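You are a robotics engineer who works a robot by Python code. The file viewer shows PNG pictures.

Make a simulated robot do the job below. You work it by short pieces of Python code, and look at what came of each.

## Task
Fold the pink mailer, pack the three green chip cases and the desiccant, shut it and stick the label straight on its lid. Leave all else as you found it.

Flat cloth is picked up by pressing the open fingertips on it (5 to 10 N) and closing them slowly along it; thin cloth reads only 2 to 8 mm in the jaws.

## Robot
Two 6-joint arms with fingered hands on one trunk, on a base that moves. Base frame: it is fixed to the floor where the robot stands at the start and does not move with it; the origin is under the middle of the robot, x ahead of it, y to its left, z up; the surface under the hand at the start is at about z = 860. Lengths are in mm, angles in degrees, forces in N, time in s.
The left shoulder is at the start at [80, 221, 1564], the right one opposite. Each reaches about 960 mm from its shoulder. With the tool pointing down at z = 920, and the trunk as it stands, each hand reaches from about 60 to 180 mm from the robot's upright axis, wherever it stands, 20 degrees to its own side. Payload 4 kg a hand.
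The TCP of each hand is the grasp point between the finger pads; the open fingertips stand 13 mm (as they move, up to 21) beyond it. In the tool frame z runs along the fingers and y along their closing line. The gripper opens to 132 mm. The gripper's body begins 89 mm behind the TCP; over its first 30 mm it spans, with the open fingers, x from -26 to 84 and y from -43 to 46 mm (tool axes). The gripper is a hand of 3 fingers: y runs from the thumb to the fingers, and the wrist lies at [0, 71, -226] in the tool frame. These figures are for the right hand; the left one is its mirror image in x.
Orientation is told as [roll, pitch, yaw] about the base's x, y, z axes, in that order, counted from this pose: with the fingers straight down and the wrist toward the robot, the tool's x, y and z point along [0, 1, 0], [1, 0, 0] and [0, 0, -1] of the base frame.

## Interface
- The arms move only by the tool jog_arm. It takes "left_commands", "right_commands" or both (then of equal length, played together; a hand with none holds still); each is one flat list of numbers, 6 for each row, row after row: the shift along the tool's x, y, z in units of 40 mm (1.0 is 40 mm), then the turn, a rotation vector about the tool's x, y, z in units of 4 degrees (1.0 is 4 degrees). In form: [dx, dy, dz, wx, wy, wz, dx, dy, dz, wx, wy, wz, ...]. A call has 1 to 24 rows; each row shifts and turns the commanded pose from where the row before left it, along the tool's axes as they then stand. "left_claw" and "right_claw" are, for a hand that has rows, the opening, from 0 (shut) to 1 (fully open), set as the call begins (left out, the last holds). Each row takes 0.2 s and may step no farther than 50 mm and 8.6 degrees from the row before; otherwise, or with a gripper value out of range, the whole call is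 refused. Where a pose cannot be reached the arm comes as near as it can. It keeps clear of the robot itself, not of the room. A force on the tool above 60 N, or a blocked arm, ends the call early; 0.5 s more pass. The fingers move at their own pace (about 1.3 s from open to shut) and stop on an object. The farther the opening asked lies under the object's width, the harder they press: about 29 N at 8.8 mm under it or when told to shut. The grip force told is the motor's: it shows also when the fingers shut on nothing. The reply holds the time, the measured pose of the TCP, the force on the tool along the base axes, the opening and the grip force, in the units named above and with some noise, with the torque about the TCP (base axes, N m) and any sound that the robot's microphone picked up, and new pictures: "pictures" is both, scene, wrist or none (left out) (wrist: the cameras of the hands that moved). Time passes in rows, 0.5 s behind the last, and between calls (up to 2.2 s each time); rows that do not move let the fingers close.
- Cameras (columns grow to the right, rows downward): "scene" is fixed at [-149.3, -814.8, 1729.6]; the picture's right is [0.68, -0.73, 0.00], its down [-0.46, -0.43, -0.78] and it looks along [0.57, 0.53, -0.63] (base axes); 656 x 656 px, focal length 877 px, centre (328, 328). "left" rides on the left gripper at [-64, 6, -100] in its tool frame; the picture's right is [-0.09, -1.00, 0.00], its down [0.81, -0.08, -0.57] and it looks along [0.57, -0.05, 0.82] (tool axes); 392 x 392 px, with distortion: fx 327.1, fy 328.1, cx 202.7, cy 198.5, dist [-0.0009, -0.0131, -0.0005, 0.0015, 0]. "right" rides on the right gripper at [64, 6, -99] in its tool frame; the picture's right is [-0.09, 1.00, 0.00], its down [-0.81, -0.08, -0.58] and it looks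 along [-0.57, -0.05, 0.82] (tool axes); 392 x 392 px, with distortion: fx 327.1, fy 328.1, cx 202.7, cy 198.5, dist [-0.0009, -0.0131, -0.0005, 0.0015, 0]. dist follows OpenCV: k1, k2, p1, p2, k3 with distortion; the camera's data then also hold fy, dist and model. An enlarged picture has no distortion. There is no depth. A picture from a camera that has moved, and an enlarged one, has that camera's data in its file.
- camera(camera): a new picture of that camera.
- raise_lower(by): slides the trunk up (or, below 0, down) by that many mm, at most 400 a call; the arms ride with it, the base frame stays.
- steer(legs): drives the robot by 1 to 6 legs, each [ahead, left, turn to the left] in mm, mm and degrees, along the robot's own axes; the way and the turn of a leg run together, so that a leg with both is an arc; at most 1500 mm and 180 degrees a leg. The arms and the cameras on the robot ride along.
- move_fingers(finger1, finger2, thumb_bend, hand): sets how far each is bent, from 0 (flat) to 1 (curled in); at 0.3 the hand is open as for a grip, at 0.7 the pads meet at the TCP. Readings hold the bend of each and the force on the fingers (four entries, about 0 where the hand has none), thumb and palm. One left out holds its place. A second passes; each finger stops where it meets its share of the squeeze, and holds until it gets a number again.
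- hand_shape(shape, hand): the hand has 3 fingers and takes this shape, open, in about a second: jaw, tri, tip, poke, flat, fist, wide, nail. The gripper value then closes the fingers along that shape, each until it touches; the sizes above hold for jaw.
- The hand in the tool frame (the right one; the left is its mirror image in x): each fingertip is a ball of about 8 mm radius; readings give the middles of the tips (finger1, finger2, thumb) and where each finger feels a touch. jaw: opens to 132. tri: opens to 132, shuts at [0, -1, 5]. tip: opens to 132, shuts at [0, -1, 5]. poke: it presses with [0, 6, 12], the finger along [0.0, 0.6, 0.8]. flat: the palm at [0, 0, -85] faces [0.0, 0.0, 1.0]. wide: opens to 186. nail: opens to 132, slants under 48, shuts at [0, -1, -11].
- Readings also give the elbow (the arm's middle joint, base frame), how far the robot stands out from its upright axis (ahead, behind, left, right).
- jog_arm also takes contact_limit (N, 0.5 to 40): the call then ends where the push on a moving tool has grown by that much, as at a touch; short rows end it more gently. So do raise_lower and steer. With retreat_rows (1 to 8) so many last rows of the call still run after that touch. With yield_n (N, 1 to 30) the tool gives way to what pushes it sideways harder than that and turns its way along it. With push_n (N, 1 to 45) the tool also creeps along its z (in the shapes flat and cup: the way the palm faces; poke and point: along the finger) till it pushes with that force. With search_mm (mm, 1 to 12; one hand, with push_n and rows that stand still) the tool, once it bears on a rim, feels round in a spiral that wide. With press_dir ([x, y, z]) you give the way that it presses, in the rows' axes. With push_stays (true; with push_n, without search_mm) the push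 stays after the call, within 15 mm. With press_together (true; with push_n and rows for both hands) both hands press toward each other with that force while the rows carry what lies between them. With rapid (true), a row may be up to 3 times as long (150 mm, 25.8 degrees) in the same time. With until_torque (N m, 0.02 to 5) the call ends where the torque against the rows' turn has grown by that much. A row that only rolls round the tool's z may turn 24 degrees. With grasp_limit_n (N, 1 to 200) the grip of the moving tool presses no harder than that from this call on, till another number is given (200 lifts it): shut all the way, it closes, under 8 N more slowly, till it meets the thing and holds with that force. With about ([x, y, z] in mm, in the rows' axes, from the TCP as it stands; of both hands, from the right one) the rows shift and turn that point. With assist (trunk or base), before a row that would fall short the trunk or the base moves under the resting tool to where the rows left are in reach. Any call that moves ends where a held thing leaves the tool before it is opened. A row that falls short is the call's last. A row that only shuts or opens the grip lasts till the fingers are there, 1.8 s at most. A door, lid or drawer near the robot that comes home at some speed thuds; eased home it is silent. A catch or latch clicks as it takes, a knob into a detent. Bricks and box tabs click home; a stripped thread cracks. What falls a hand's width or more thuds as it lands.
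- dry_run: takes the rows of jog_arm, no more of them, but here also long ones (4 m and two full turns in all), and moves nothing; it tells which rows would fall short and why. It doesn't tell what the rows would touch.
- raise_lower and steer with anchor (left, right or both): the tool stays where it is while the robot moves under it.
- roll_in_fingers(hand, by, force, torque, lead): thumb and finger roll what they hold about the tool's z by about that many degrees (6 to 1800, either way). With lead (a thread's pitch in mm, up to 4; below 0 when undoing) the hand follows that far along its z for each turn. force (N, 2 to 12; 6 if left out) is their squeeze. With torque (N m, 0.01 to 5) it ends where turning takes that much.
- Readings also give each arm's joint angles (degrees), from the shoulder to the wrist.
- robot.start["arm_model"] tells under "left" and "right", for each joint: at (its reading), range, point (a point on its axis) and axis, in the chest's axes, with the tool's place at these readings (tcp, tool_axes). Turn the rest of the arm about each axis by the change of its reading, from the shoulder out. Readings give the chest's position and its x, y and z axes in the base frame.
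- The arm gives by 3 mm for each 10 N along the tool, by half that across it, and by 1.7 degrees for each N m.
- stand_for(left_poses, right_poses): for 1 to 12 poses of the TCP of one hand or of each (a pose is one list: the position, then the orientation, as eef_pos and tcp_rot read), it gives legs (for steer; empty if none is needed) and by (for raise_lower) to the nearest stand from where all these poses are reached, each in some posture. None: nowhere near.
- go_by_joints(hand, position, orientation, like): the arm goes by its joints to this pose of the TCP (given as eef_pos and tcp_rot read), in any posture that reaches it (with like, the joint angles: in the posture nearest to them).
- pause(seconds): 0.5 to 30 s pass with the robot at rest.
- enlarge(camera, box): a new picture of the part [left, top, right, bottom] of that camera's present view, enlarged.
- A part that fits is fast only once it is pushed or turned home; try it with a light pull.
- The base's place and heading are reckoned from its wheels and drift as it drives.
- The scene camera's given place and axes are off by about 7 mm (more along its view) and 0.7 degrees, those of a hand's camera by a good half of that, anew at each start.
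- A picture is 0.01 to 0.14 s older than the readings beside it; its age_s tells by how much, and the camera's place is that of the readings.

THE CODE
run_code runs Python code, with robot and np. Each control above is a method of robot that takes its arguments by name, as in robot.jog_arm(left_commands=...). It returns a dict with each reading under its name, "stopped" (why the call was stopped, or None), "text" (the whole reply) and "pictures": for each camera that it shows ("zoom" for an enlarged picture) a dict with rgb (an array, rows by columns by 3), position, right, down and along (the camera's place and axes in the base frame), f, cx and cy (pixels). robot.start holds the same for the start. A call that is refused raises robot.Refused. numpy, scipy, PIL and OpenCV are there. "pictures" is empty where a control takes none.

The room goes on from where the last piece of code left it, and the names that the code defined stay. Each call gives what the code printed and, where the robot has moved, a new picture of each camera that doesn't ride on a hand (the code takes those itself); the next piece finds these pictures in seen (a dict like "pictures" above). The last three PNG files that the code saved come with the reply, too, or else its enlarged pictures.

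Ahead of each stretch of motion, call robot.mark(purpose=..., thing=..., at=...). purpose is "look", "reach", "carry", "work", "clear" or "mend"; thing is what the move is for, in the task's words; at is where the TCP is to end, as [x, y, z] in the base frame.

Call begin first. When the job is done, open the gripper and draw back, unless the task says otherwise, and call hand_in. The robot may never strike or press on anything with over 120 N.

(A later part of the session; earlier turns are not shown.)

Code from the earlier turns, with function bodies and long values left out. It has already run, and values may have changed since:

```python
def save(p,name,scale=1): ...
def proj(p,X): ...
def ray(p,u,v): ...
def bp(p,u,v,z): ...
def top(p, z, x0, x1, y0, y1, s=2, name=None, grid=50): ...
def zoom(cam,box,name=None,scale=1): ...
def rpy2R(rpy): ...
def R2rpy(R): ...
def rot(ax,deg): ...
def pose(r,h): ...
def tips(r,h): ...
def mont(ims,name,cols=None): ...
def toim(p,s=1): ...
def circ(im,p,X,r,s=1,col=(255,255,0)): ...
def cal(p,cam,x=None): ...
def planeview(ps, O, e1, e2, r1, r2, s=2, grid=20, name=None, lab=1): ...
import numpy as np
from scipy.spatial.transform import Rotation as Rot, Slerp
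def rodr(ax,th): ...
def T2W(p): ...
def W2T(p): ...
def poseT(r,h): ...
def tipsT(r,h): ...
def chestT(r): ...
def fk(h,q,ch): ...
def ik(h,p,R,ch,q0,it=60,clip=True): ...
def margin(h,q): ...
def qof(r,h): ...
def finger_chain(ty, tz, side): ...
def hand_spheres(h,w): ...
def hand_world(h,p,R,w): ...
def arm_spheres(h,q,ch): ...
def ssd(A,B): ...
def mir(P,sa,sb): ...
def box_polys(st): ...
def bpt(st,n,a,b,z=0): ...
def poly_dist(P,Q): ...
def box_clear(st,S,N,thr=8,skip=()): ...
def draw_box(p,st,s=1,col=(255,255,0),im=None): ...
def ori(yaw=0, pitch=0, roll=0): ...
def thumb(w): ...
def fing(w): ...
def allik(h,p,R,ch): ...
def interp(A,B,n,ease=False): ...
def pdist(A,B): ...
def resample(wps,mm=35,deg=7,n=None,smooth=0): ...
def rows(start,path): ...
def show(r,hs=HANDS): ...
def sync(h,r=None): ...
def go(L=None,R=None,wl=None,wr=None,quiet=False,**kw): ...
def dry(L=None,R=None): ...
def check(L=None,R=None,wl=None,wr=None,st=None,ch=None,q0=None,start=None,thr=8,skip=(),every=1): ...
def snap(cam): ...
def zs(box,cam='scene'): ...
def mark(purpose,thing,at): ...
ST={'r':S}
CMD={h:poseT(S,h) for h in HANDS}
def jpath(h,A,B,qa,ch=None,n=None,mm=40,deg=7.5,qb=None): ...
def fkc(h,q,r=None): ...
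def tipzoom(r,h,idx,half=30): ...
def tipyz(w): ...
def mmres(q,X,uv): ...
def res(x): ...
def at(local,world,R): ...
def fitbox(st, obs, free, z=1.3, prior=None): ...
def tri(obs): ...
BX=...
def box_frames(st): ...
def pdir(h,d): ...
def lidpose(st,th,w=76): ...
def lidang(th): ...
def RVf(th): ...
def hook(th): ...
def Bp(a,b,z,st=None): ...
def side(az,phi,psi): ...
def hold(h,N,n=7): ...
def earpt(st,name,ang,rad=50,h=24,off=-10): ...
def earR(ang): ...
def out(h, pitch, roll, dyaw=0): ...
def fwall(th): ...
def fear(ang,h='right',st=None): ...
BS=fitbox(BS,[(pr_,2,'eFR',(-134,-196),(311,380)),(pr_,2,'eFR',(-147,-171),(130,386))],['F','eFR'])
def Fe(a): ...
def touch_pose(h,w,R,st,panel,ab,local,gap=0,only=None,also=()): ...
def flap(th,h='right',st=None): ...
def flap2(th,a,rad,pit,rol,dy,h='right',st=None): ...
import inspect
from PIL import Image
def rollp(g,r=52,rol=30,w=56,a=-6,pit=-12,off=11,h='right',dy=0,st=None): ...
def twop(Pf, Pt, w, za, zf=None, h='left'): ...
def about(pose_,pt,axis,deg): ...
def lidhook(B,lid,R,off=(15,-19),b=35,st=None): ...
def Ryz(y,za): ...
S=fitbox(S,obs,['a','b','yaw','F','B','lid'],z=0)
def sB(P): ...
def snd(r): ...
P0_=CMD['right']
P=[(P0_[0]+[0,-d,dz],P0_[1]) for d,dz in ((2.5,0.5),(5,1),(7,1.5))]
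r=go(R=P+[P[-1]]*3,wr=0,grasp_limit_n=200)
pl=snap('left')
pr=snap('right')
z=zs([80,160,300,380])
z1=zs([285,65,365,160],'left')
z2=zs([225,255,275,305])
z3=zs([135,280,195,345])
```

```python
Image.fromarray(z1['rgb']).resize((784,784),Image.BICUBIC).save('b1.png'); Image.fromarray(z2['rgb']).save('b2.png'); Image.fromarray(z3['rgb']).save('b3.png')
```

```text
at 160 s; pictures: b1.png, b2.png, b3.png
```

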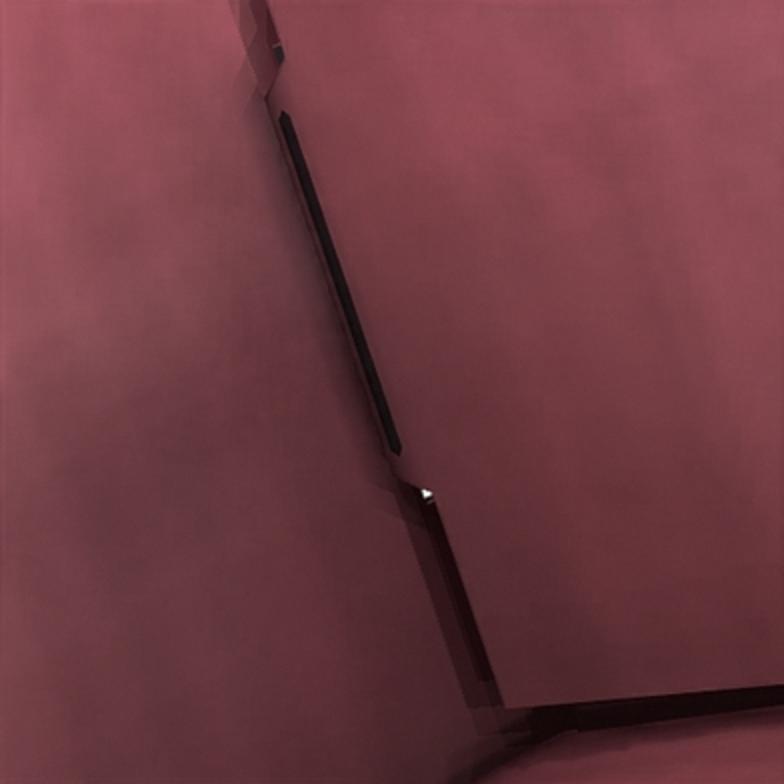

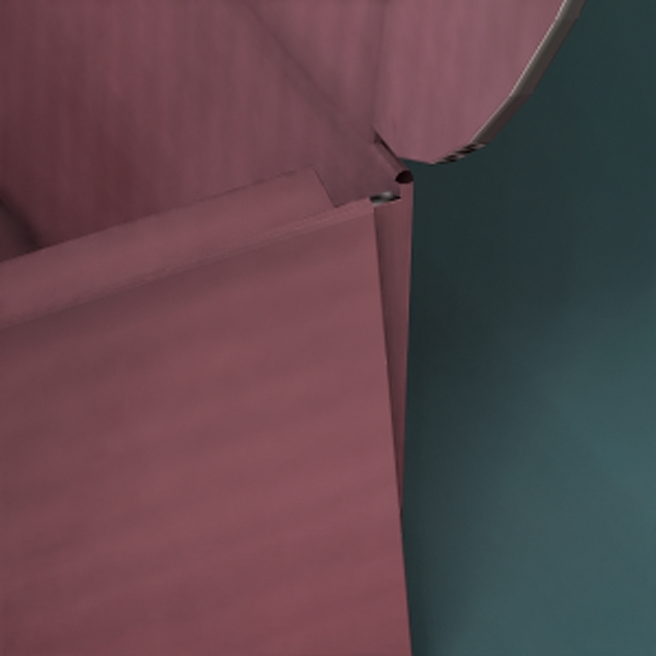

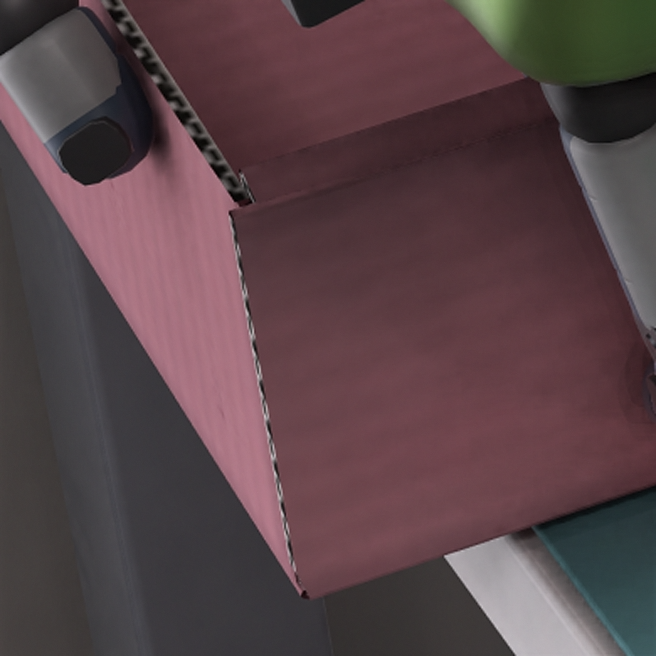

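```python
print(r['right_fingertips'])
r=go(R=[CMD['right']]*7,push_n=24,press_dir=pdir('right',[0,0,-1]))
print([sB(t) for t in tipsT(r,'right')],snd(r),r['right_fingertips'])
print(r['text'][:300])
z1=zs([285,65,365,160],'left')
Image.fromarray(z1['rgb']).resize((784,784),Image.BICUBIC).save('b1.png')
```

```text
[[11.8, -1.0, 3.1], [-11.8, -0.5, 3.0], [-0.5, -24.3, 2.1]]
t 161.3 stopped: None {}
  left p [-160.9  -10.7   44.7] rpy [-34.2  18.6  58.5] dcmd [ 1.7 -1.6  1. ] [ 1.3 -1.  -0.3] F [-0.9  2.1  9.6] M [ 0.65 -0.34 -0.2 ] w 123.0 gf 0.7 ff [0.1, 10.9, 0.0, 0.0, 1.9, 0.0] q [  15.  -16.   90.   62. -100.   33.]
  right p [-114.4 -128.2   23. ] rpy [ 12.4   3.3 -90.1] dcmd [ 1.8 -0.8 -9.5] [ 0.3 -0.4 -0.1] F [-0.4 -4.7 25.6] M [0.23 0.03 0.01] w 16.3 gf 29.4 ff [15.2, 15.8, 0.1, 0.1, 26.7, 0.0] q [-25.  -9.  91.  40. -58.  96.]
  extra {'left_mean force': [-1.06, 2.37, 11.11], 'left_touch': [None, [16.3, 76.7, 12.7], [-5.4, -68.0, 7.1]], 'right_mean force': [-0.65, -1.91, 14.75], 'right_touch': [[11.9, -6.3, 3.4], [-11.2, -6.5, 3.3], [-1.0, -17.6, 0.9]], "right joints allow a turn about the tool's z of": [40.0, -300.0]}
[array([ 9.2,  2.3, 23.9]), array([-12.9,   2.9,  18.8]), array([ -2.7, -19.7,  23.1])] {} [[11.1, -1.8, 1.6], [-11.6, -1.8, 1.9], [-0.1, -24.2, 1.3]]
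time: 161.3
left_eef_pos: [482.5, 191.3, 904.7]
left_tcp_rot: [-34.2, 18.6, 42.5]
left_force: [-0.3, 2.3, 9.6]
left_mean force: [-1.06, 2.37, 11.11]
left_torque: [0.53, -0.51, -0.2]
left_grip_width: 123.0
left_finger_force: 0.7
left_shape: jaw
left_bend: [0.33, 0.32, 0.33]
left_finger forces: [0.1,
at 161 s; pictures: scene, b1.png
```

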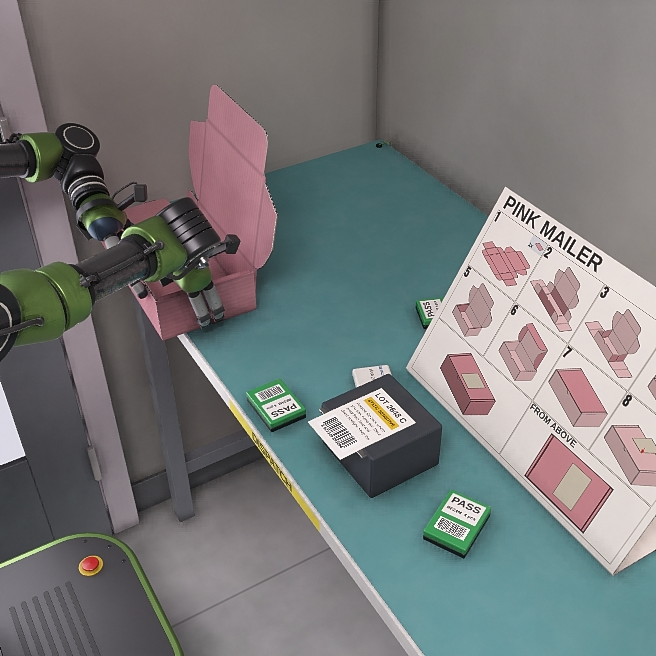

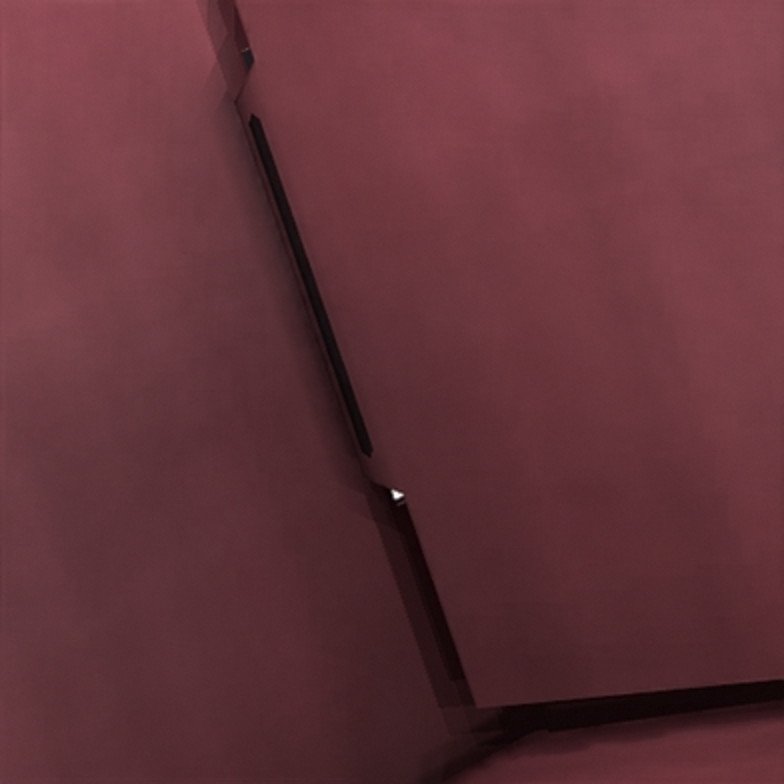

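```python
z2=zs([230,258,270,298]); z3=zs([138,280,178,320]); z4=zs([150,315,190,355]); z5=zs([235,290,275,330])
pr=snap('right')
mont([Image.fromarray(x['rgb']) for x in (z2,z3,z5,z4)],'b2.png',2)
Image.fromarray(pr['rgb']).resize((1000,1000),Image.BICUBIC).save('b3.png')
```

```text
at 161 s; pictures: b2.png, b3.png
```

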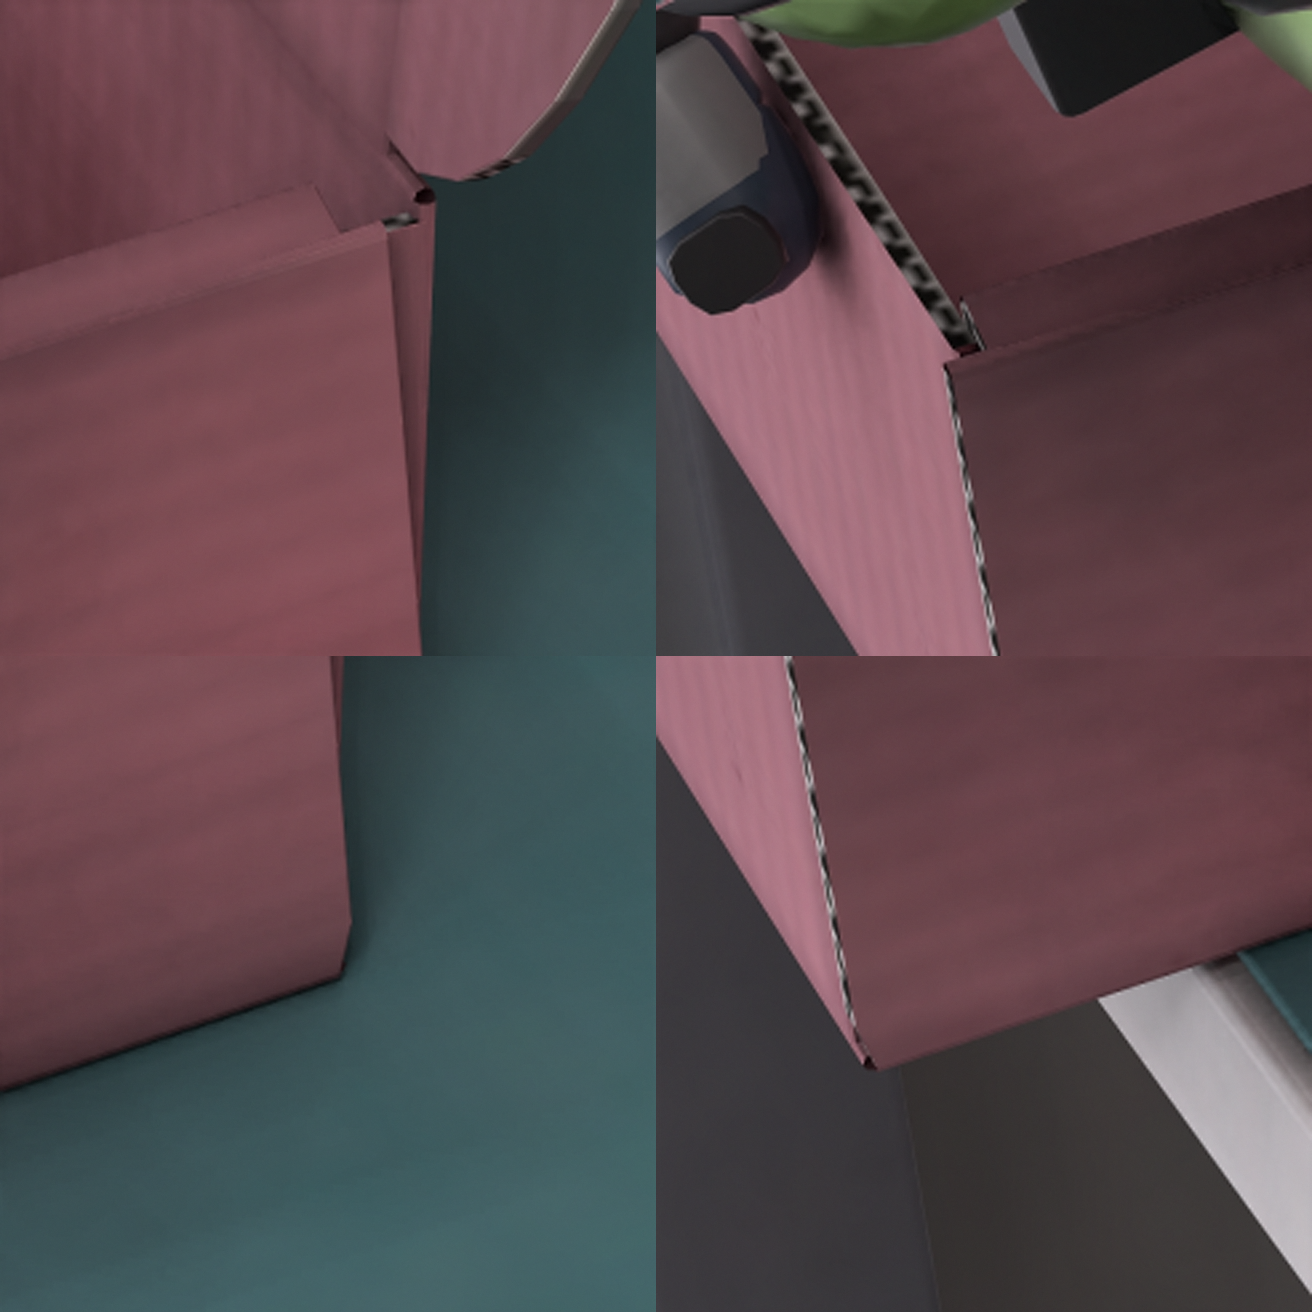

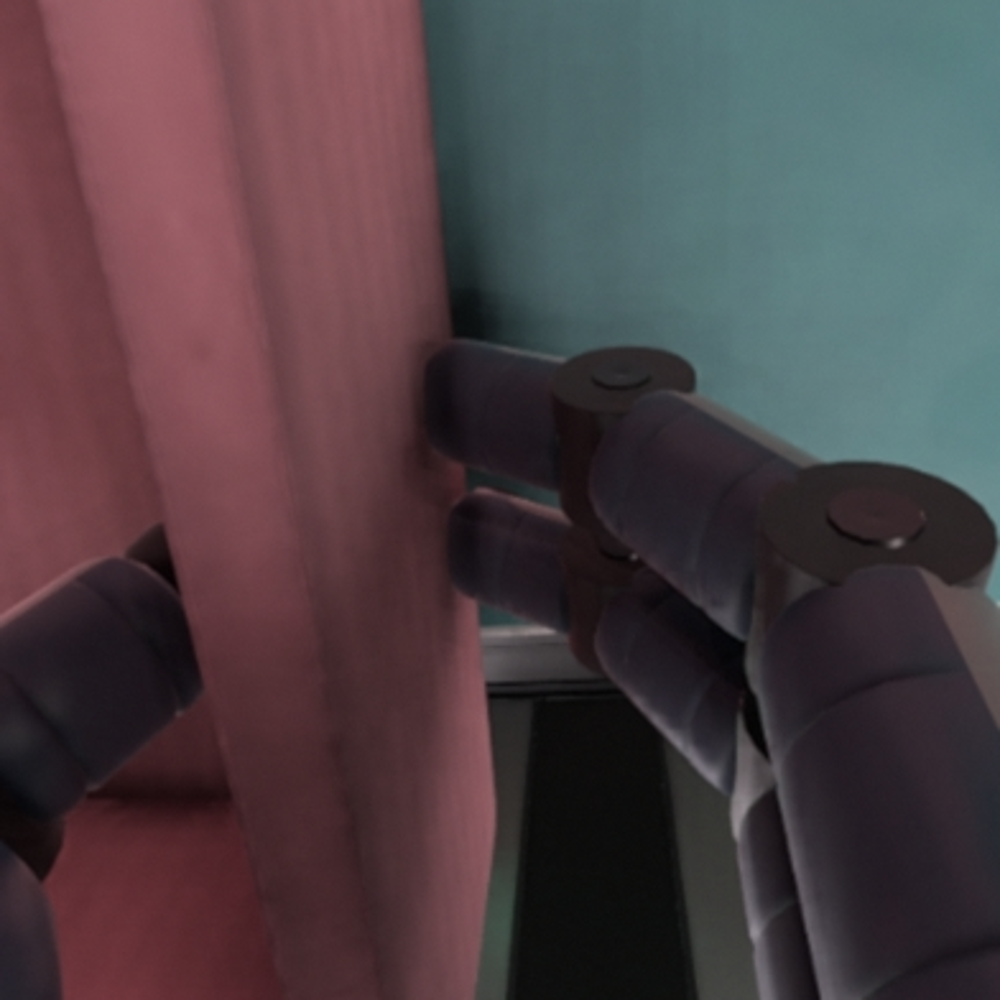

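```python
P0_=CMD['right']
pc=P0_[0]+P0_[1]@[0,-6,3]
P=[about(P0_,pc,(1,0,0),-d) for d in (2,4,6,8)]
r=go(R=P+[P[-1]]*2,push_n=32,press_dir=pdir('right',[0,0,-1]))
print([sB(t) for t in tipsT(r,'right')],snd(r),r['right_fingertips'])
print([k for k in r.keys() if not (k.startswith('left') or k.startswith('right'))])
z1=zs([285,65,365,160],'left')
Image.fromarray(z1['rgb']).resize((784,784),Image.BICUBIC).save('b1.png')
```

```text
t 162.8 stopped: None {}
  left p [-161.1  -10.9   44.8] rpy [-34.3  18.7  58.4] dcmd [ 1.4 -1.7  1.1] [ 1.2 -1.  -0.4] F [0.4 2.  9.1] M [ 0.61 -0.35 -0.22] w 123.0 gf 0.7 ff [0.1, 10.1, 0.0, 0.1, 1.7, 0.1] q [  15.  -16.   90.   62. -100.   33.]
  right p [-115.1 -127.4   24.3] rpy [ 12.5  -4.4 -90.3] dcmd [ 1.  -0.5 -9. ] [ 0.6 -0.5 -0.2] F [-1.3 -6.4 34.5] M [ 0.29 -0.01 -0.04] w 17.1 gf 28.6 ff [16.8, 16.7, 0.0, 0.1, 28.2, 0.1] q [-30.  -7.  91.  30. -59. 105.]
  extra {'left_mean force': [0.14, 1.53, 9.83], 'left_touch': [None, [16.3, 77.1, 10.8], [-6.2, -66.6, 6.5]], 'right_mean force': [-3.95, -5.05, 33.46], 'right_touch': [[13.0, -4.6, 1.2], [-11.4, -5.6, 1.8], [0.3, -17.3, -0.3]], "right joints allow a turn about the tool's z of": [40.0, -300.0]}
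[array([ 9.5,  2.9, 24.2]), array([-14. ,   3.2,  20.4]), array([ -4. , -17.2,  23.1])] {} [[11.9, -0.5, 2.7], [-11.8, -1.3, 1.3], [-0.5, -21.1, -0.5]]
['stopped', 'text', 'time', 'trunk travel left (down, up)', 'robot x, y, heading', 'stands out', 'chest position', 'chest axes', 'pictures']
at 163 s; pictures: scene, b1.png
```

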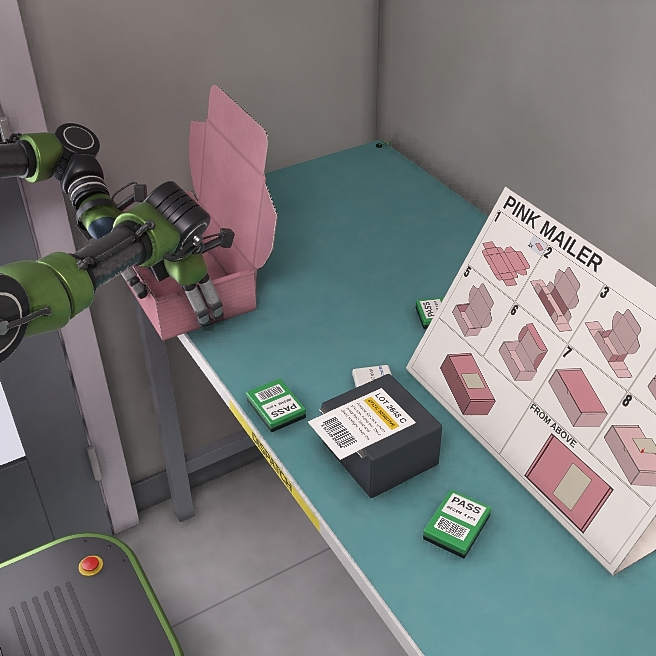

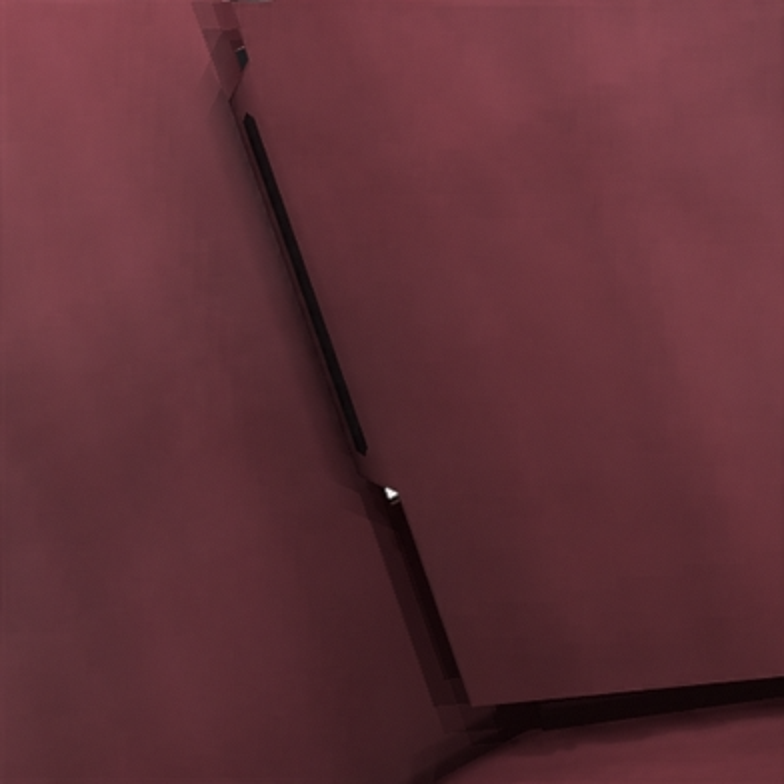

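```python
m=poseT(r,'right')
CMD['right']=(m[0]+[0,1.0,-10.3],CMD['right'][1])
pc=m[0]+m[1]@[0,-6,3]
A_=(m[0]+[0,0,0.5],CMD['right'][1])
P=[(m[0]+[0,0,-5],A_[1]),A_]+[about(A_,pc,(1,0,0),d) for d in (4,8,11)]
r=go(R=P+[P[-1]]*2)
print([sB(t) for t in tipsT(r,'right')],snd(r),r['right_fingertips'])
print([k for k in r.keys() if not (k.startswith('left') or k.startswith('right'))])
z1=zs([285,65,365,160],'left')
Image.fromarray(z1['rgb']).resize((784,784),Image.BICUBIC).save('b1.png')
d=W2T(np.array(z1['position']))-Bp(-42,-117,2.6); print(d,np.degrees(np.arctan2(d[2],d[1])))
```

```text
t 164.6 stopped: None {}
  left p [-160.6  -10.4   44.8] rpy [-34.3  18.8  58.5] dcmd [ 1.9 -1.2  1.1] [ 1.1 -0.9 -0.3] F [-2.2  2.1 10.5] M [ 0.72 -0.44 -0.18] w 123.0 gf 0.9 ff [0.0, 11.2, 0.0, 0.0, 2.5, 0.0] q [  15.  -16.   90.   62. -100.   33.]
  right p [-115.8 -128.4   22.7] rpy [ 12.3   5.5 -90.2] dcmd [-0.7 -0.3 -0.9] [-0.5 -0.3 -0.2] F [ 1.3 -0.4 10.6] M [-0.02  0.   -0.03] w 16.2 gf 29.4 ff [12.0, 12.7, 0.0, 0.1, 24.1, 0.1] q [-23.  -9.  91.  44. -59.  93.]
  extra {'left_mean force': [-1.88, 2.35, 11.11], 'left_touch': [None, [16.7, 76.5, 12.1], [-6.7, -68.3, 7.1]], 'right_mean force': [0.37, -1.42, 10.2], 'right_touch': [[11.6, -6.7, 3.6], [-10.7, -7.9, 2.7], [-0.4, -19.1, 0.2]], "right joints allow a turn about the tool's z of": [40.0, -290.0]}
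[array([ 8.6,  1.7, 21.7]), array([-14.5,   2.3,  18.8]), array([ -4.1, -19.2,  24. ])] {} [[11.5, -2.5, 3.8], [-11.7, -2.5, 1.7], [-0.1, -24.0, 1.0]]
['stopped', 'text', 'time', 'trunk travel left (down, up)', 'robot x, y, heading', 'stands out', 'chest position', 'chest axes', 'pictures']
[ 15.88 145.71 154.28] 46.63613030328851
at 165 s; pictures: scene, b1.png
```

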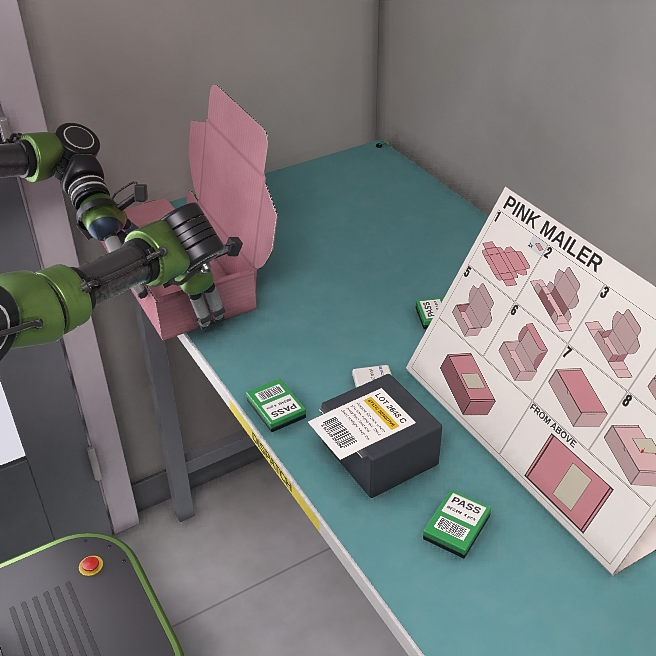

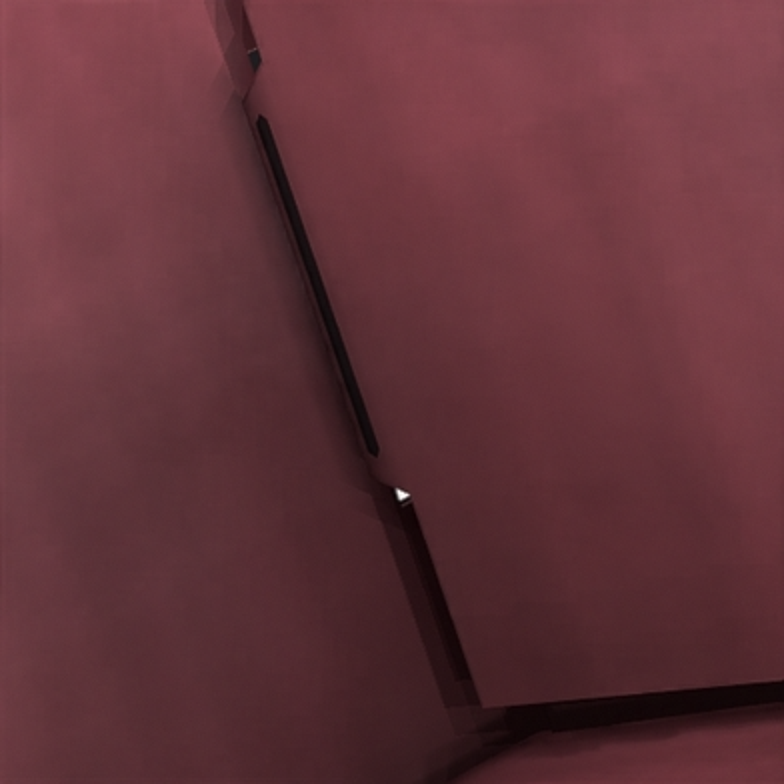

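```python
hs=hand_spheres('left',0); print(type(hs),len(hs)); 
try:
    for n_,s_ in zip(hs[1],hs[0]): print(n_,np.round(s_,1))
except Exception as e: print(hs)
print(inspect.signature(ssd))
print(hand_world('left',np.zeros(3),np.eye(3),0)[0][:3])
ch_=chestT(r); print(ch_); print(arm_spheres('left',qof(r,'left'),ch_))
```

```text
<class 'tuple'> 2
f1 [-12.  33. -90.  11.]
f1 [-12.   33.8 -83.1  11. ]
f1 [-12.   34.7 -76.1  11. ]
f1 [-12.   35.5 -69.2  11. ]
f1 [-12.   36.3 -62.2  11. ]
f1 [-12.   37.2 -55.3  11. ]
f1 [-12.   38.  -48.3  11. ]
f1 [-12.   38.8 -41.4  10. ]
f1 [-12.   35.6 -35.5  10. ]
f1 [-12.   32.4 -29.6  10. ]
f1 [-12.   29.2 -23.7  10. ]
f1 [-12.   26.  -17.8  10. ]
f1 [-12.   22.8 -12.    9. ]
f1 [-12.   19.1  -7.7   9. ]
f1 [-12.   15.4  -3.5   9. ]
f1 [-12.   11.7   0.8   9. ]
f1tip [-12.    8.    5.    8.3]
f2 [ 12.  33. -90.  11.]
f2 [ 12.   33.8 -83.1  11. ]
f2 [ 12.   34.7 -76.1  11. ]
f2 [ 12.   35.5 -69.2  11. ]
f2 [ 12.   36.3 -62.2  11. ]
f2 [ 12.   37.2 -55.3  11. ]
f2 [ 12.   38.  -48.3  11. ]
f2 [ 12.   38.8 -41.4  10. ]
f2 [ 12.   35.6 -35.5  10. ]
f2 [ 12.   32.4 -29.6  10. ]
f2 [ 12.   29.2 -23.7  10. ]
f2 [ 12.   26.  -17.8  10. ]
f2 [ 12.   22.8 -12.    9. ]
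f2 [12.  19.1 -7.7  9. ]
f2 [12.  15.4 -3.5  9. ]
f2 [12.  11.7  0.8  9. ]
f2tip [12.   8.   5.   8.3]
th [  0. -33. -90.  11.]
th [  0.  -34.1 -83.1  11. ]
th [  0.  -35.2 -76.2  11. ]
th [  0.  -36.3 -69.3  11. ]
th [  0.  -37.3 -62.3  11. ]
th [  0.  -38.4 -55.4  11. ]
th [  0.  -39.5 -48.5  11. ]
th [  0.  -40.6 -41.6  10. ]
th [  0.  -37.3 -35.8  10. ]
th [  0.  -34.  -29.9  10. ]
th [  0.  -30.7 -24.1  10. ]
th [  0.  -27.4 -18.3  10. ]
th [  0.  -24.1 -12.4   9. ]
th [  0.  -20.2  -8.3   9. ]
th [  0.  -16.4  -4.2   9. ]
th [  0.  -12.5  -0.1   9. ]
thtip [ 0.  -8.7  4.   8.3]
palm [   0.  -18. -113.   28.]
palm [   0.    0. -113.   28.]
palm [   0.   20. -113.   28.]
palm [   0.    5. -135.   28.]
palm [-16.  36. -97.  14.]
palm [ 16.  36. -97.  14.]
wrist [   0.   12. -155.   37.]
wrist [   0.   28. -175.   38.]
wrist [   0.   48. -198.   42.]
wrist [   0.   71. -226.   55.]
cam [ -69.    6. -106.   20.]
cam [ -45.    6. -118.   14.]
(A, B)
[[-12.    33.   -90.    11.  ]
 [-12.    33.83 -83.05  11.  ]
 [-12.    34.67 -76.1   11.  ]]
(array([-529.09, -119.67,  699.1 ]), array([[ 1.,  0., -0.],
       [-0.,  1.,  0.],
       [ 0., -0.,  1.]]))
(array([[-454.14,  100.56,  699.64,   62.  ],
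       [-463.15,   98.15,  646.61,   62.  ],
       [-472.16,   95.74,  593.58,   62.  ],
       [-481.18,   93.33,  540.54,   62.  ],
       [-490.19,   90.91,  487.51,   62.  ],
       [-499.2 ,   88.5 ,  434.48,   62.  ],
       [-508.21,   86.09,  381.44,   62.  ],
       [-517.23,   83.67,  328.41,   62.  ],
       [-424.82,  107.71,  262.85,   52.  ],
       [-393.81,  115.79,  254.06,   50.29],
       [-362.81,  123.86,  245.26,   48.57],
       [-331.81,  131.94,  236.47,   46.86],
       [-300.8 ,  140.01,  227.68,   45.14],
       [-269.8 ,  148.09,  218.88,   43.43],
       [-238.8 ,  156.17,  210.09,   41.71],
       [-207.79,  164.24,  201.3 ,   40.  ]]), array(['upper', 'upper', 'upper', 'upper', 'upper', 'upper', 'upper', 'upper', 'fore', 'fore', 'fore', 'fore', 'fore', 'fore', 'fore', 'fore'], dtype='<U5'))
at 165 s; pictures: none, as the robot has not moved
```

```python
z=zs([120,230,280,390]); k=1
S.update(F=90,B=85.5,lid=-4,oR=90,sR=62,iR=116)
im=draw_box(z,S,1); im.save('b1.png')
def hh(PL,wl,PR,wr,ql=None,qr=None):
    A,nA=hand_world('left',PL[0],PL[1],wl); B,nB=hand_world('right',PR[0],PR[1],wr)
    nA=list(nA); nB=list(nB)
    if ql is not None:
        a_,n_=arm_spheres('left',ql,ch_); A=np.r_[A,a_]; nA+=list(n_)
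        b_,n_=arm_spheres('right',qr,ch_); B=np.r_[B,b_]; nB+=list(n_)
    D=np.linalg.norm(A[:,None,:3]-B[None,:,:3],axis=2)-A[:,3:4]-B[None,:,3]
    i,j=np.unravel_index(D.argmin(),D.shape); return round(D.min(),1),nA[i],nB[j]
m=poseT(r,'right'); pcR=m[0]+m[1]@[0,-13,2]
print(ik('left',*CMD['left'],ch_,qof(r,'left')))
for rolR,pitR in ((5,-12),(20,-12),(20,-4)):
    PR_=at(np.array([0,-13,2.]),pcR,out('right',pitR,rolR))
    qr=ik('right',*PR_,ch_,qof(r,'right'))[0]
    for pitL in (-20,-35):
        for rolL in (0,12):
            RL_=out('left',pitL,rolL)
            PL_=at(np.array([12,8,5.]),Bp(-55,-113,88),RL_)
            ql=ik('left',*PL_,ch_,qof(r,'left'))[0]
            print(rolR,pitR,pitL,rolL,hh(PL_,0,PR_,8,ql,qr),np.round(ql))
```

```text
(array([  15.49,  -14.8 ,   88.22,   63.25, -100.45,   33.03]), np.float64(9.98465242039262e-05))
5 -12 -20 0 (np.float64(-13.2), np.str_('th'), np.str_('wrist')) [-34. -18. 110.  27. -57. 109.]
5 -12 -20 12 (np.float64(-14.3), np.str_('th'), np.str_('wrist')) [-25. -21. 110.  47. -54.  94.]
5 -12 -35 0 (np.float64(-3.9), np.str_('f1'), np.str_('palm')) [-42. -24. 111.  17. -38. 111.]
5 -12 -35 12 (np.float64(-4.5), np.str_('th'), np.str_('palm')) [-34. -27. 110.  46. -32.  86.]
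20 -12 -20 0 (np.float64(-9.9), np.str_('th'), np.str_('palm')) [-34. -18. 110.  27. -57. 109.]
20 -12 -20 12 (np.float64(-10.8), np.str_('th'), np.str_('palm')) [-25. -21. 110.  47. -54.  94.]
20 -12 -35 0 (np.float64(-3.2), np.str_('th'), np.str_('palm')) [-42. -24. 111.  17. -38. 111.]
20 -12 -35 12 (np.float64(-4.6), np.str_('th'), np.str_('palm')) [-34. -27. 110.  46. -32.  86.]
20 -4 -20 0 (np.float64(5.3), np.str_('f1tip'), np.str_('th')) [-34. -18. 110.  27. -57. 109.]
20 -4 -20 12 (np.float64(4.6), np.str_('th'), np.str_('palm')) [-25. -21. 110.  47. -54.  94.]
20 -4 -35 0 (np.float64(8.4), np.str_('f1tip'), np.str_('th')) [-42. -24. 111.  17. -38. 111.]
20 -4 -35 12 (np.float64(9.1), np.str_('f1tip'), np.str_('th')) [-34. -27. 110.  46. -32.  86.]
at 165 s; pictures: b1.png
```

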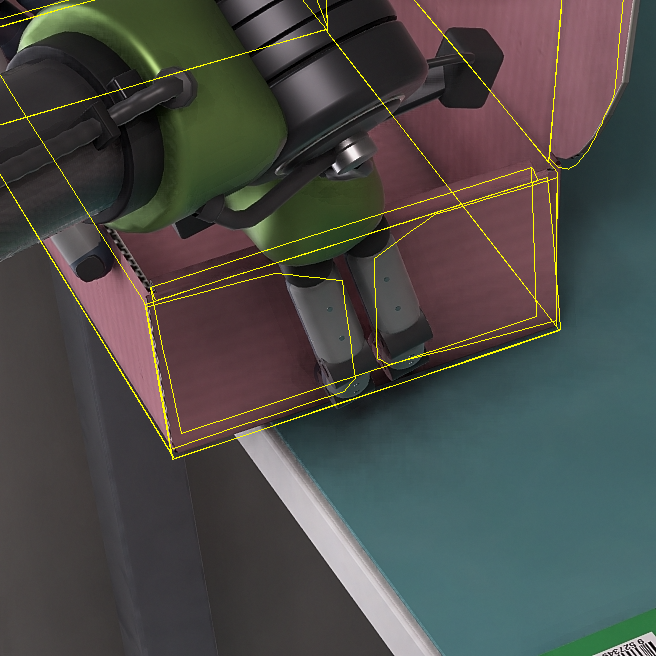

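```python
r=robot.pause(seconds=4); ST['r']=r; show(r)
print([k for k in r.keys() if not (k.startswith('left') or k.startswith('right'))],r['right_fingertips'])
z1=zs([305,85,365,145],'left')
Image.fromarray(z1['rgb']).resize((784,784),Image.BICUBIC).save('b1.png')
```

```text
t 168.6 stopped: None {}
  left p [-160.6  -10.4   44.7] rpy [-34.3  18.7  58.5] dcmd [ 1.9 -1.2  1. ] [ 1.2 -1.  -0.3] F [-1.4  1.3 11.8] M [ 0.75 -0.36 -0.17] w 123.0 gf 0.8 ff [0.0, 11.7, 0.1, 0.1, 2.4, 0.0] q [  15.  -16.   90.   62. -100.   33.]
  right p [-115.8 -128.2   22.7] rpy [ 12.3   5.5 -90.1] dcmd [-0.7 -0.1 -0.9] [-0.5 -0.3 -0.1] F [ 0.2 -1.6 10.2] M [-0.01  0.01  0.04] w 16.2 gf 29.0 ff [11.4, 12.7, 0.0, 0.1, 23.6, 0.0] q [-23.  -9.  91.  44. -58.  93.]
  extra {'left_mean force': [-1.76, 1.95, 11.12], 'left_touch': [None, [15.5, 76.6, 11.7], [-5.6, -68.2, 7.4]], 'right_mean force': [0.36, -1.15, 10.22], 'right_touch': [[11.8, -6.4, 3.2], [-11.0, -6.8, 2.3], [0.2, -18.0, 0.9]]}
['stopped', 'text', 'time', 'trunk travel left (down, up)', 'robot x, y, heading', 'stands out', 'chest position', 'chest axes', 'pictures'] [[11.0, -1.4, 2.9], [-11.7, -2.5, 1.7], [-0.1, -24.0, 1.0]]
at 169 s; pictures: scene, b1.png
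```

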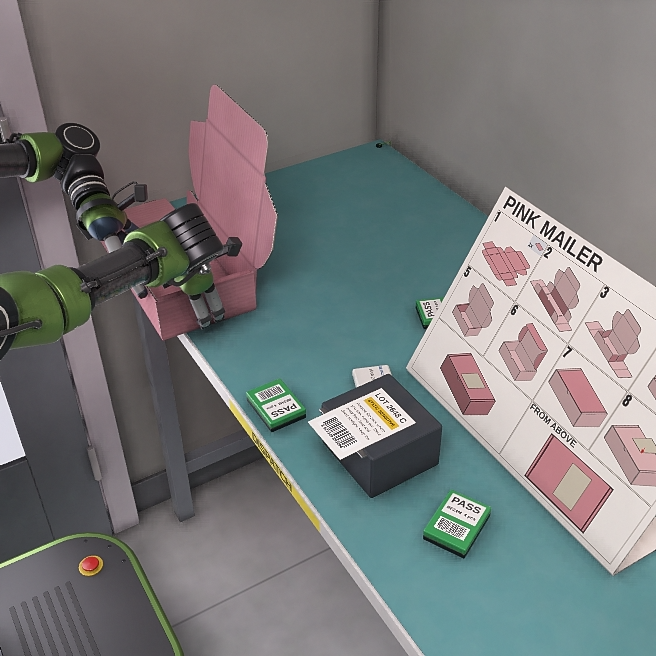

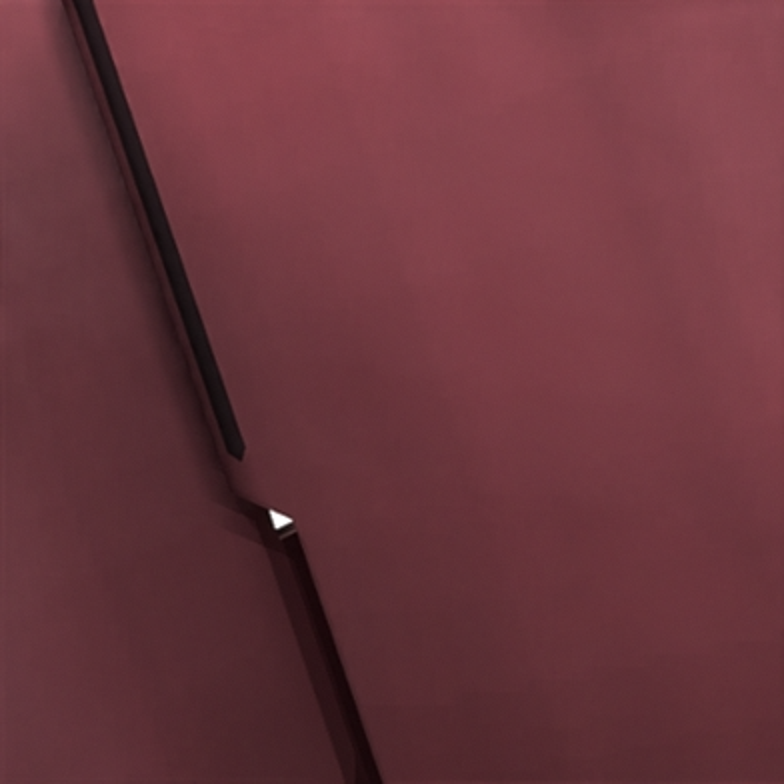

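```python
pl=snap('left')
obs=[(z,1,'base',(-80.5,-123.5),(172,453)),(z,1,'base',(80.5,-123.5),(556,323)),(z,1,'oR',(-80.5,-197.3),(144,298)),(z,1,'oR',(80.5,-197.3),(545,172))]
S=fitbox(S,obs,['a','b','yaw'],z=-1.3)
for k_ in ('a','b','yaw'): BX[k_]=S[k_]; BS[k_]=S[k_]
print([sB(t) for t in tipsT(r,'right')])
print(box_clear(S,*hand_world('right',*m,8),thr=15))
import itertools
PR_=m; qr=qof(r,'right')
A_R,nR=hand_world('right',PR_[0],PR_[1],8)
# measured right hand has tips shifted 13 mm toward the thumb
def cand(yaw,pit,rol,a,w):
    R=Rot.from_euler('x',-rol,degrees=True).as_matrix()@Rot.from_euler('y',pit,degrees=True).as_matrix()@ori(yaw,0,0)
    H,n=hand_world('left',np.zeros(3),R,w); n=np.array(n)
    tp=np.array(['tip' in x for x in n]); T_=H[tp]
    i=T_[:,1].argmin(); low=(H[:,2]-H[:,3]).min()
    P=Bp(a,-123.5+10.5+8.3,0)-T_[i,:3]; P[2]=4.5-low
    return (P,R),n[tp][i],P[2]+T_[i,2]
res_=[]
for yaw,pit,rol,a,w in itertools.product(range(-30,181,15),(0,-12,-24,-36),(20,30,40,50,60),(-35,-45,-55),(6,)):
    P_,nm,zc=cand(yaw,pit,rol,a,w)
    c1=hh(P_,w,PR_,12)[0]
    if c1<3: continue
    H,n=hand_world('left',*P_,w)
    bc=box_clear(S,H,n,thr=2,skip=('base','iR'))
    if bc: continue
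    q,e=ik('left',*P_,ch_,qof(r,'left'))
    if e>1: continue
    res_.append((yaw,pit,rol,a,str(nm),round(zc,1),float(c1),round(abs(P_[1][1,1]),2),np.round(q).tolist()))
print(len(res_))
for x in sorted(res_,key=lambda x:x[5]+10*x[7])[:25]: print(x)
```

```text
{'a': -106.9, 'b': 5.1, 'yaw': -2.0} res [-0.4  0.2  0.3  0.3  0.1 -0.  -0.  -0.6]
[array([ 7. ,  8.2, 22.3]), array([-15.5,   7.5,  18.8]), array([ -5., -14.,  24.])]
{'base': ('thtip', 8.9), 'eFR': ('thtip', -9.0), 'eBR': ('thtip', -0.2), 'oR': ('thtip', -6.9), 'sR': ('th', 7.0), 'iR': ('th', -9.4)}
11
(60, 0, 40, -35, 'thtip', np.float64(30.1), 3.4, np.float64(0.66), [1.0, 1.0, 66.0, 70.0, -103.0, 44.0])
(60, 0, 40, -45, 'thtip', np.float64(30.1), 8.5, np.float64(0.66), [1.0, -0.0, 68.0, 70.0, -103.0, 44.0])
(75, 0, 40, -35, 'thtip', np.float64(29.7), 3.5, np.float64(0.74), [2.0, -1.0, 68.0, 75.0, -96.0, 55.0])
(75, 0, 40, -45, 'thtip', np.float64(29.7), 12.9, np.float64(0.74), [2.0, -3.0, 70.0, 75.0, -96.0, 55.0])
(75, 0, 40, -55, 'thtip', np.float64(29.7), 22.4, np.float64(0.74), [2.0, -5.0, 71.0, 75.0, -96.0, 55.0])
(60, -12, 40, -35, 'thtip', np.float64(29.9), 3.7, np.float64(0.73), [1.0, -7.0, 75.0, 72.0, -94.0, 38.0])
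(75, -12, 40, -35, 'thtip', np.float64(30.6), 9.5, np.float64(0.77), [2.0, -9.0, 76.0, 78.0, -87.0, 48.0])
(60, 0, 50, -45, 'thtip', np.float64(33.5), 6.5, np.float64(0.56), [4.0, 3.0, 57.0, 75.0, -108.0, 35.0])
(75, 0, 50, -35, 'thtip', np.float64(33.3), 4.9, np.float64(0.62), [5.0, 3.0, 57.0, 82.0, -102.0, 47.0])
(75, 0, 50, -45, 'thtip', np.float64(33.3), 13.2, np.float64(0.62), [5.0, 1.0, 59.0, 82.0, -102.0, 47.0])
(60, 0, 60, -45, 'thtip', np.float64(39.1), 3.3, np.float64(0.43), [6.0, 9.0, 42.0, 78.0, -113.0, 24.0])
at 169 s; pictures: none, as the robot has not moved
```

```python
S.update(sR=63,iR=115)
PP,nm,zc=cand(75,-8,45,-39,8); print(np.round(PP[0],1),nm,zc,hh(PP,8,PR_,12,ik('left',*PP,ch_,qof(r,'left'))[0],qr))
PP=(PP[0]+[0,0,2],PP[1])
cur=CMD['left']
pre=(PP[0]+[0,22,3],PP[1])
wps=[cur,(cur[0]+[-4,0,16],cur[1]),(cur[0]+[0,0,34],cur[1]),(np.array([-150,-25,72.]),interp(cur,PP,2)[0][1]),(pre[0]+[0,20,18],PP[1]),pre]
PL1=resample(wps[:3],mm=18,deg=7); PL2=resample(wps[2:],mm=18,deg=5)
print(len(PL1),len(PL2))
CMD['right']=m
check(L=PL1,wl=124,wr=8,st=S,thr=10,skip=('iR','oR','eFR','eBR','sR'))
check(L=PL2,wl=8,wr=8,st=S,thr=10,skip=('iR','oR','eFR','eBR','sR'))
for w_,g in zip((104,84,64,44,24,8),PL2): print(w_,box_clear(S,*hand_world('left',*g,w_),thr=10),hh(g,w_,PR_,12))
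```

```text
[-146.8  -86.4   27.6] thtip 33.19953355016095 (np.float64(11.3), np.str_('f1tip'), np.str_('th'))
2 7
 0 | l [-166   -9   61] q[  16  -16   92   64 -102   35] l{F: (thtip, 2.9)} | r [-116 -128   23] q[-23  -9  90  44 -59  93] tab6 r{base: (thtip, 8.9)} 
 1 | l [-163   -9   78] q[  15  -17   96   64 -103   38] r{base: (thtip, 8.9)} 
 0 | l [-158  -15   76] q[  15  -15   93   67 -103   41] | r [-116 -128   23] q[-23  -9  90  44 -59  93] tab6 r{base: (thtip, 8.9)} 
 1 | l [-153  -21   73] q[  14  -13   89   70 -103   45] r{base: (thtip, 8.9)} 
 2 | l [-150  -27   69] q[  14  -11   86   72 -103   47] r{base: (thtip, 8.9)} 
 3 | l [-148  -35   61] q[  13   -9   81   75 -103   49] r{base: (thtip, 8.9)} 
 4 | l [-147  -42   53] q[  13   -7   76   77 -102   50] r{base: (thtip, 8.9)} | L-R 26 th/th
 5 | l [-147  -52   43] q[  11   -6   73   78 -100   49] l{F: (palm, 5.9)} r{base: (thtip, 8.9)} | L-R 19 th/th
 6 | l [-147  -64   33] q[  9  -6  70  79 -98  47] tab9 l{base: (f2, 6.7), F: (palm, 4.2)} r{base: (thtip, 8.9)} | L-R 16 th/th
104 {} (np.float64(42.7), np.str_('thtip'), np.str_('th'))
84 {} (np.float64(35.0), np.str_('thtip'), np.str_('th'))
64 {} (np.float64(28.9), np.str_('thtip'), np.str_('th'))
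44 {} (np.float64(24.0), np.str_('thtip'), np.str_('th'))
24 {} (np.float64(21.2), np.str_('thtip'), np.str_('th'))
8 {'F': ('palm', 5.9)} (np.float64(18.6), np.str_('th'), np.str_('th'))
at 169 s; pictures: none, as the robot has not moved
```

```python
CMD['right']=(m[0]+[0,0,-3],m[1])
r=go(R=[CMD['right']]*3,push_n=30,press_dir=pdir('right',[0,0,-1]),push_stays=True,quiet=True)
mark('reach','right inner wall of the pink mailer',pre[0])
r=go(L=PL1,quiet=True)
r=go(L=PL2,wl=8)
print([sB(t) for t in tipsT(r,'left')],[sB(t) for t in tipsT(r,'right')])
pl=snap('left'); z=zs([100,200,300,400])
mont([draw_box(z,S,1).resize((784,784)),Image.fromarray(pl['rgb']).resize((784,784))],'b1.png',2)
```

```text
STOPPED stopped in row 2 (left hand): the held thing left the tool; the commanded pose is now the measured one
t 172.4 stopped: None {}
  left p [-147.7  -65.5   23.1] rpy [-21.3  40.1  70. ] dcmd [-0.9 -1.2 -9.5] [ 1.  -0.1 -0.3] F [ 0.8  5.  12.5] M [ 0.43  0.04 -0.04] w 11.1 gf 5.7 ff [0.0, 11.2, 0.0, 0.0, 0.0, 0.0] q [  8.  -6.  70.  78. -97.  46.]
  right p [-115.1 -127.8   21.7] rpy [ 12.6   6.1 -90.1] dcmd [0.7 0.5 2. ] [ 0.6 -0.3  0.1] F [-3.1 -5.8 29.7] M [ 0.31 -0.    0.03] w 17.6 gf 29.2 ff [16.8, 16.4, 0.0, 0.0, 27.6, 0.0] q [-23.  -9.  90.  45. -58.  92.]
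  extra {'left_touch': [None, [13.9, 30.4, -4.2], None], 'right_still pressing with': 30, 'right_touch': [[11.8, -6.8, 1.6], [-10.8, -6.8, 2.2], [-0.3, -17.8, -0.3]], "left joints allow a turn about the tool's z of": [230.0, -100.0]}
[array([-22.5, -57. ,  12.2]), array([-47.5, -55.2,  13.1]), array([-41.2, -37.6,  29.5])] [array([ 8.5,  7.2, 22.9]), array([-15.8,   7.3,  18.3]), array([ -4.3, -14.3,  23.3])]
at 172 s; pictures: scene, b1.png
```

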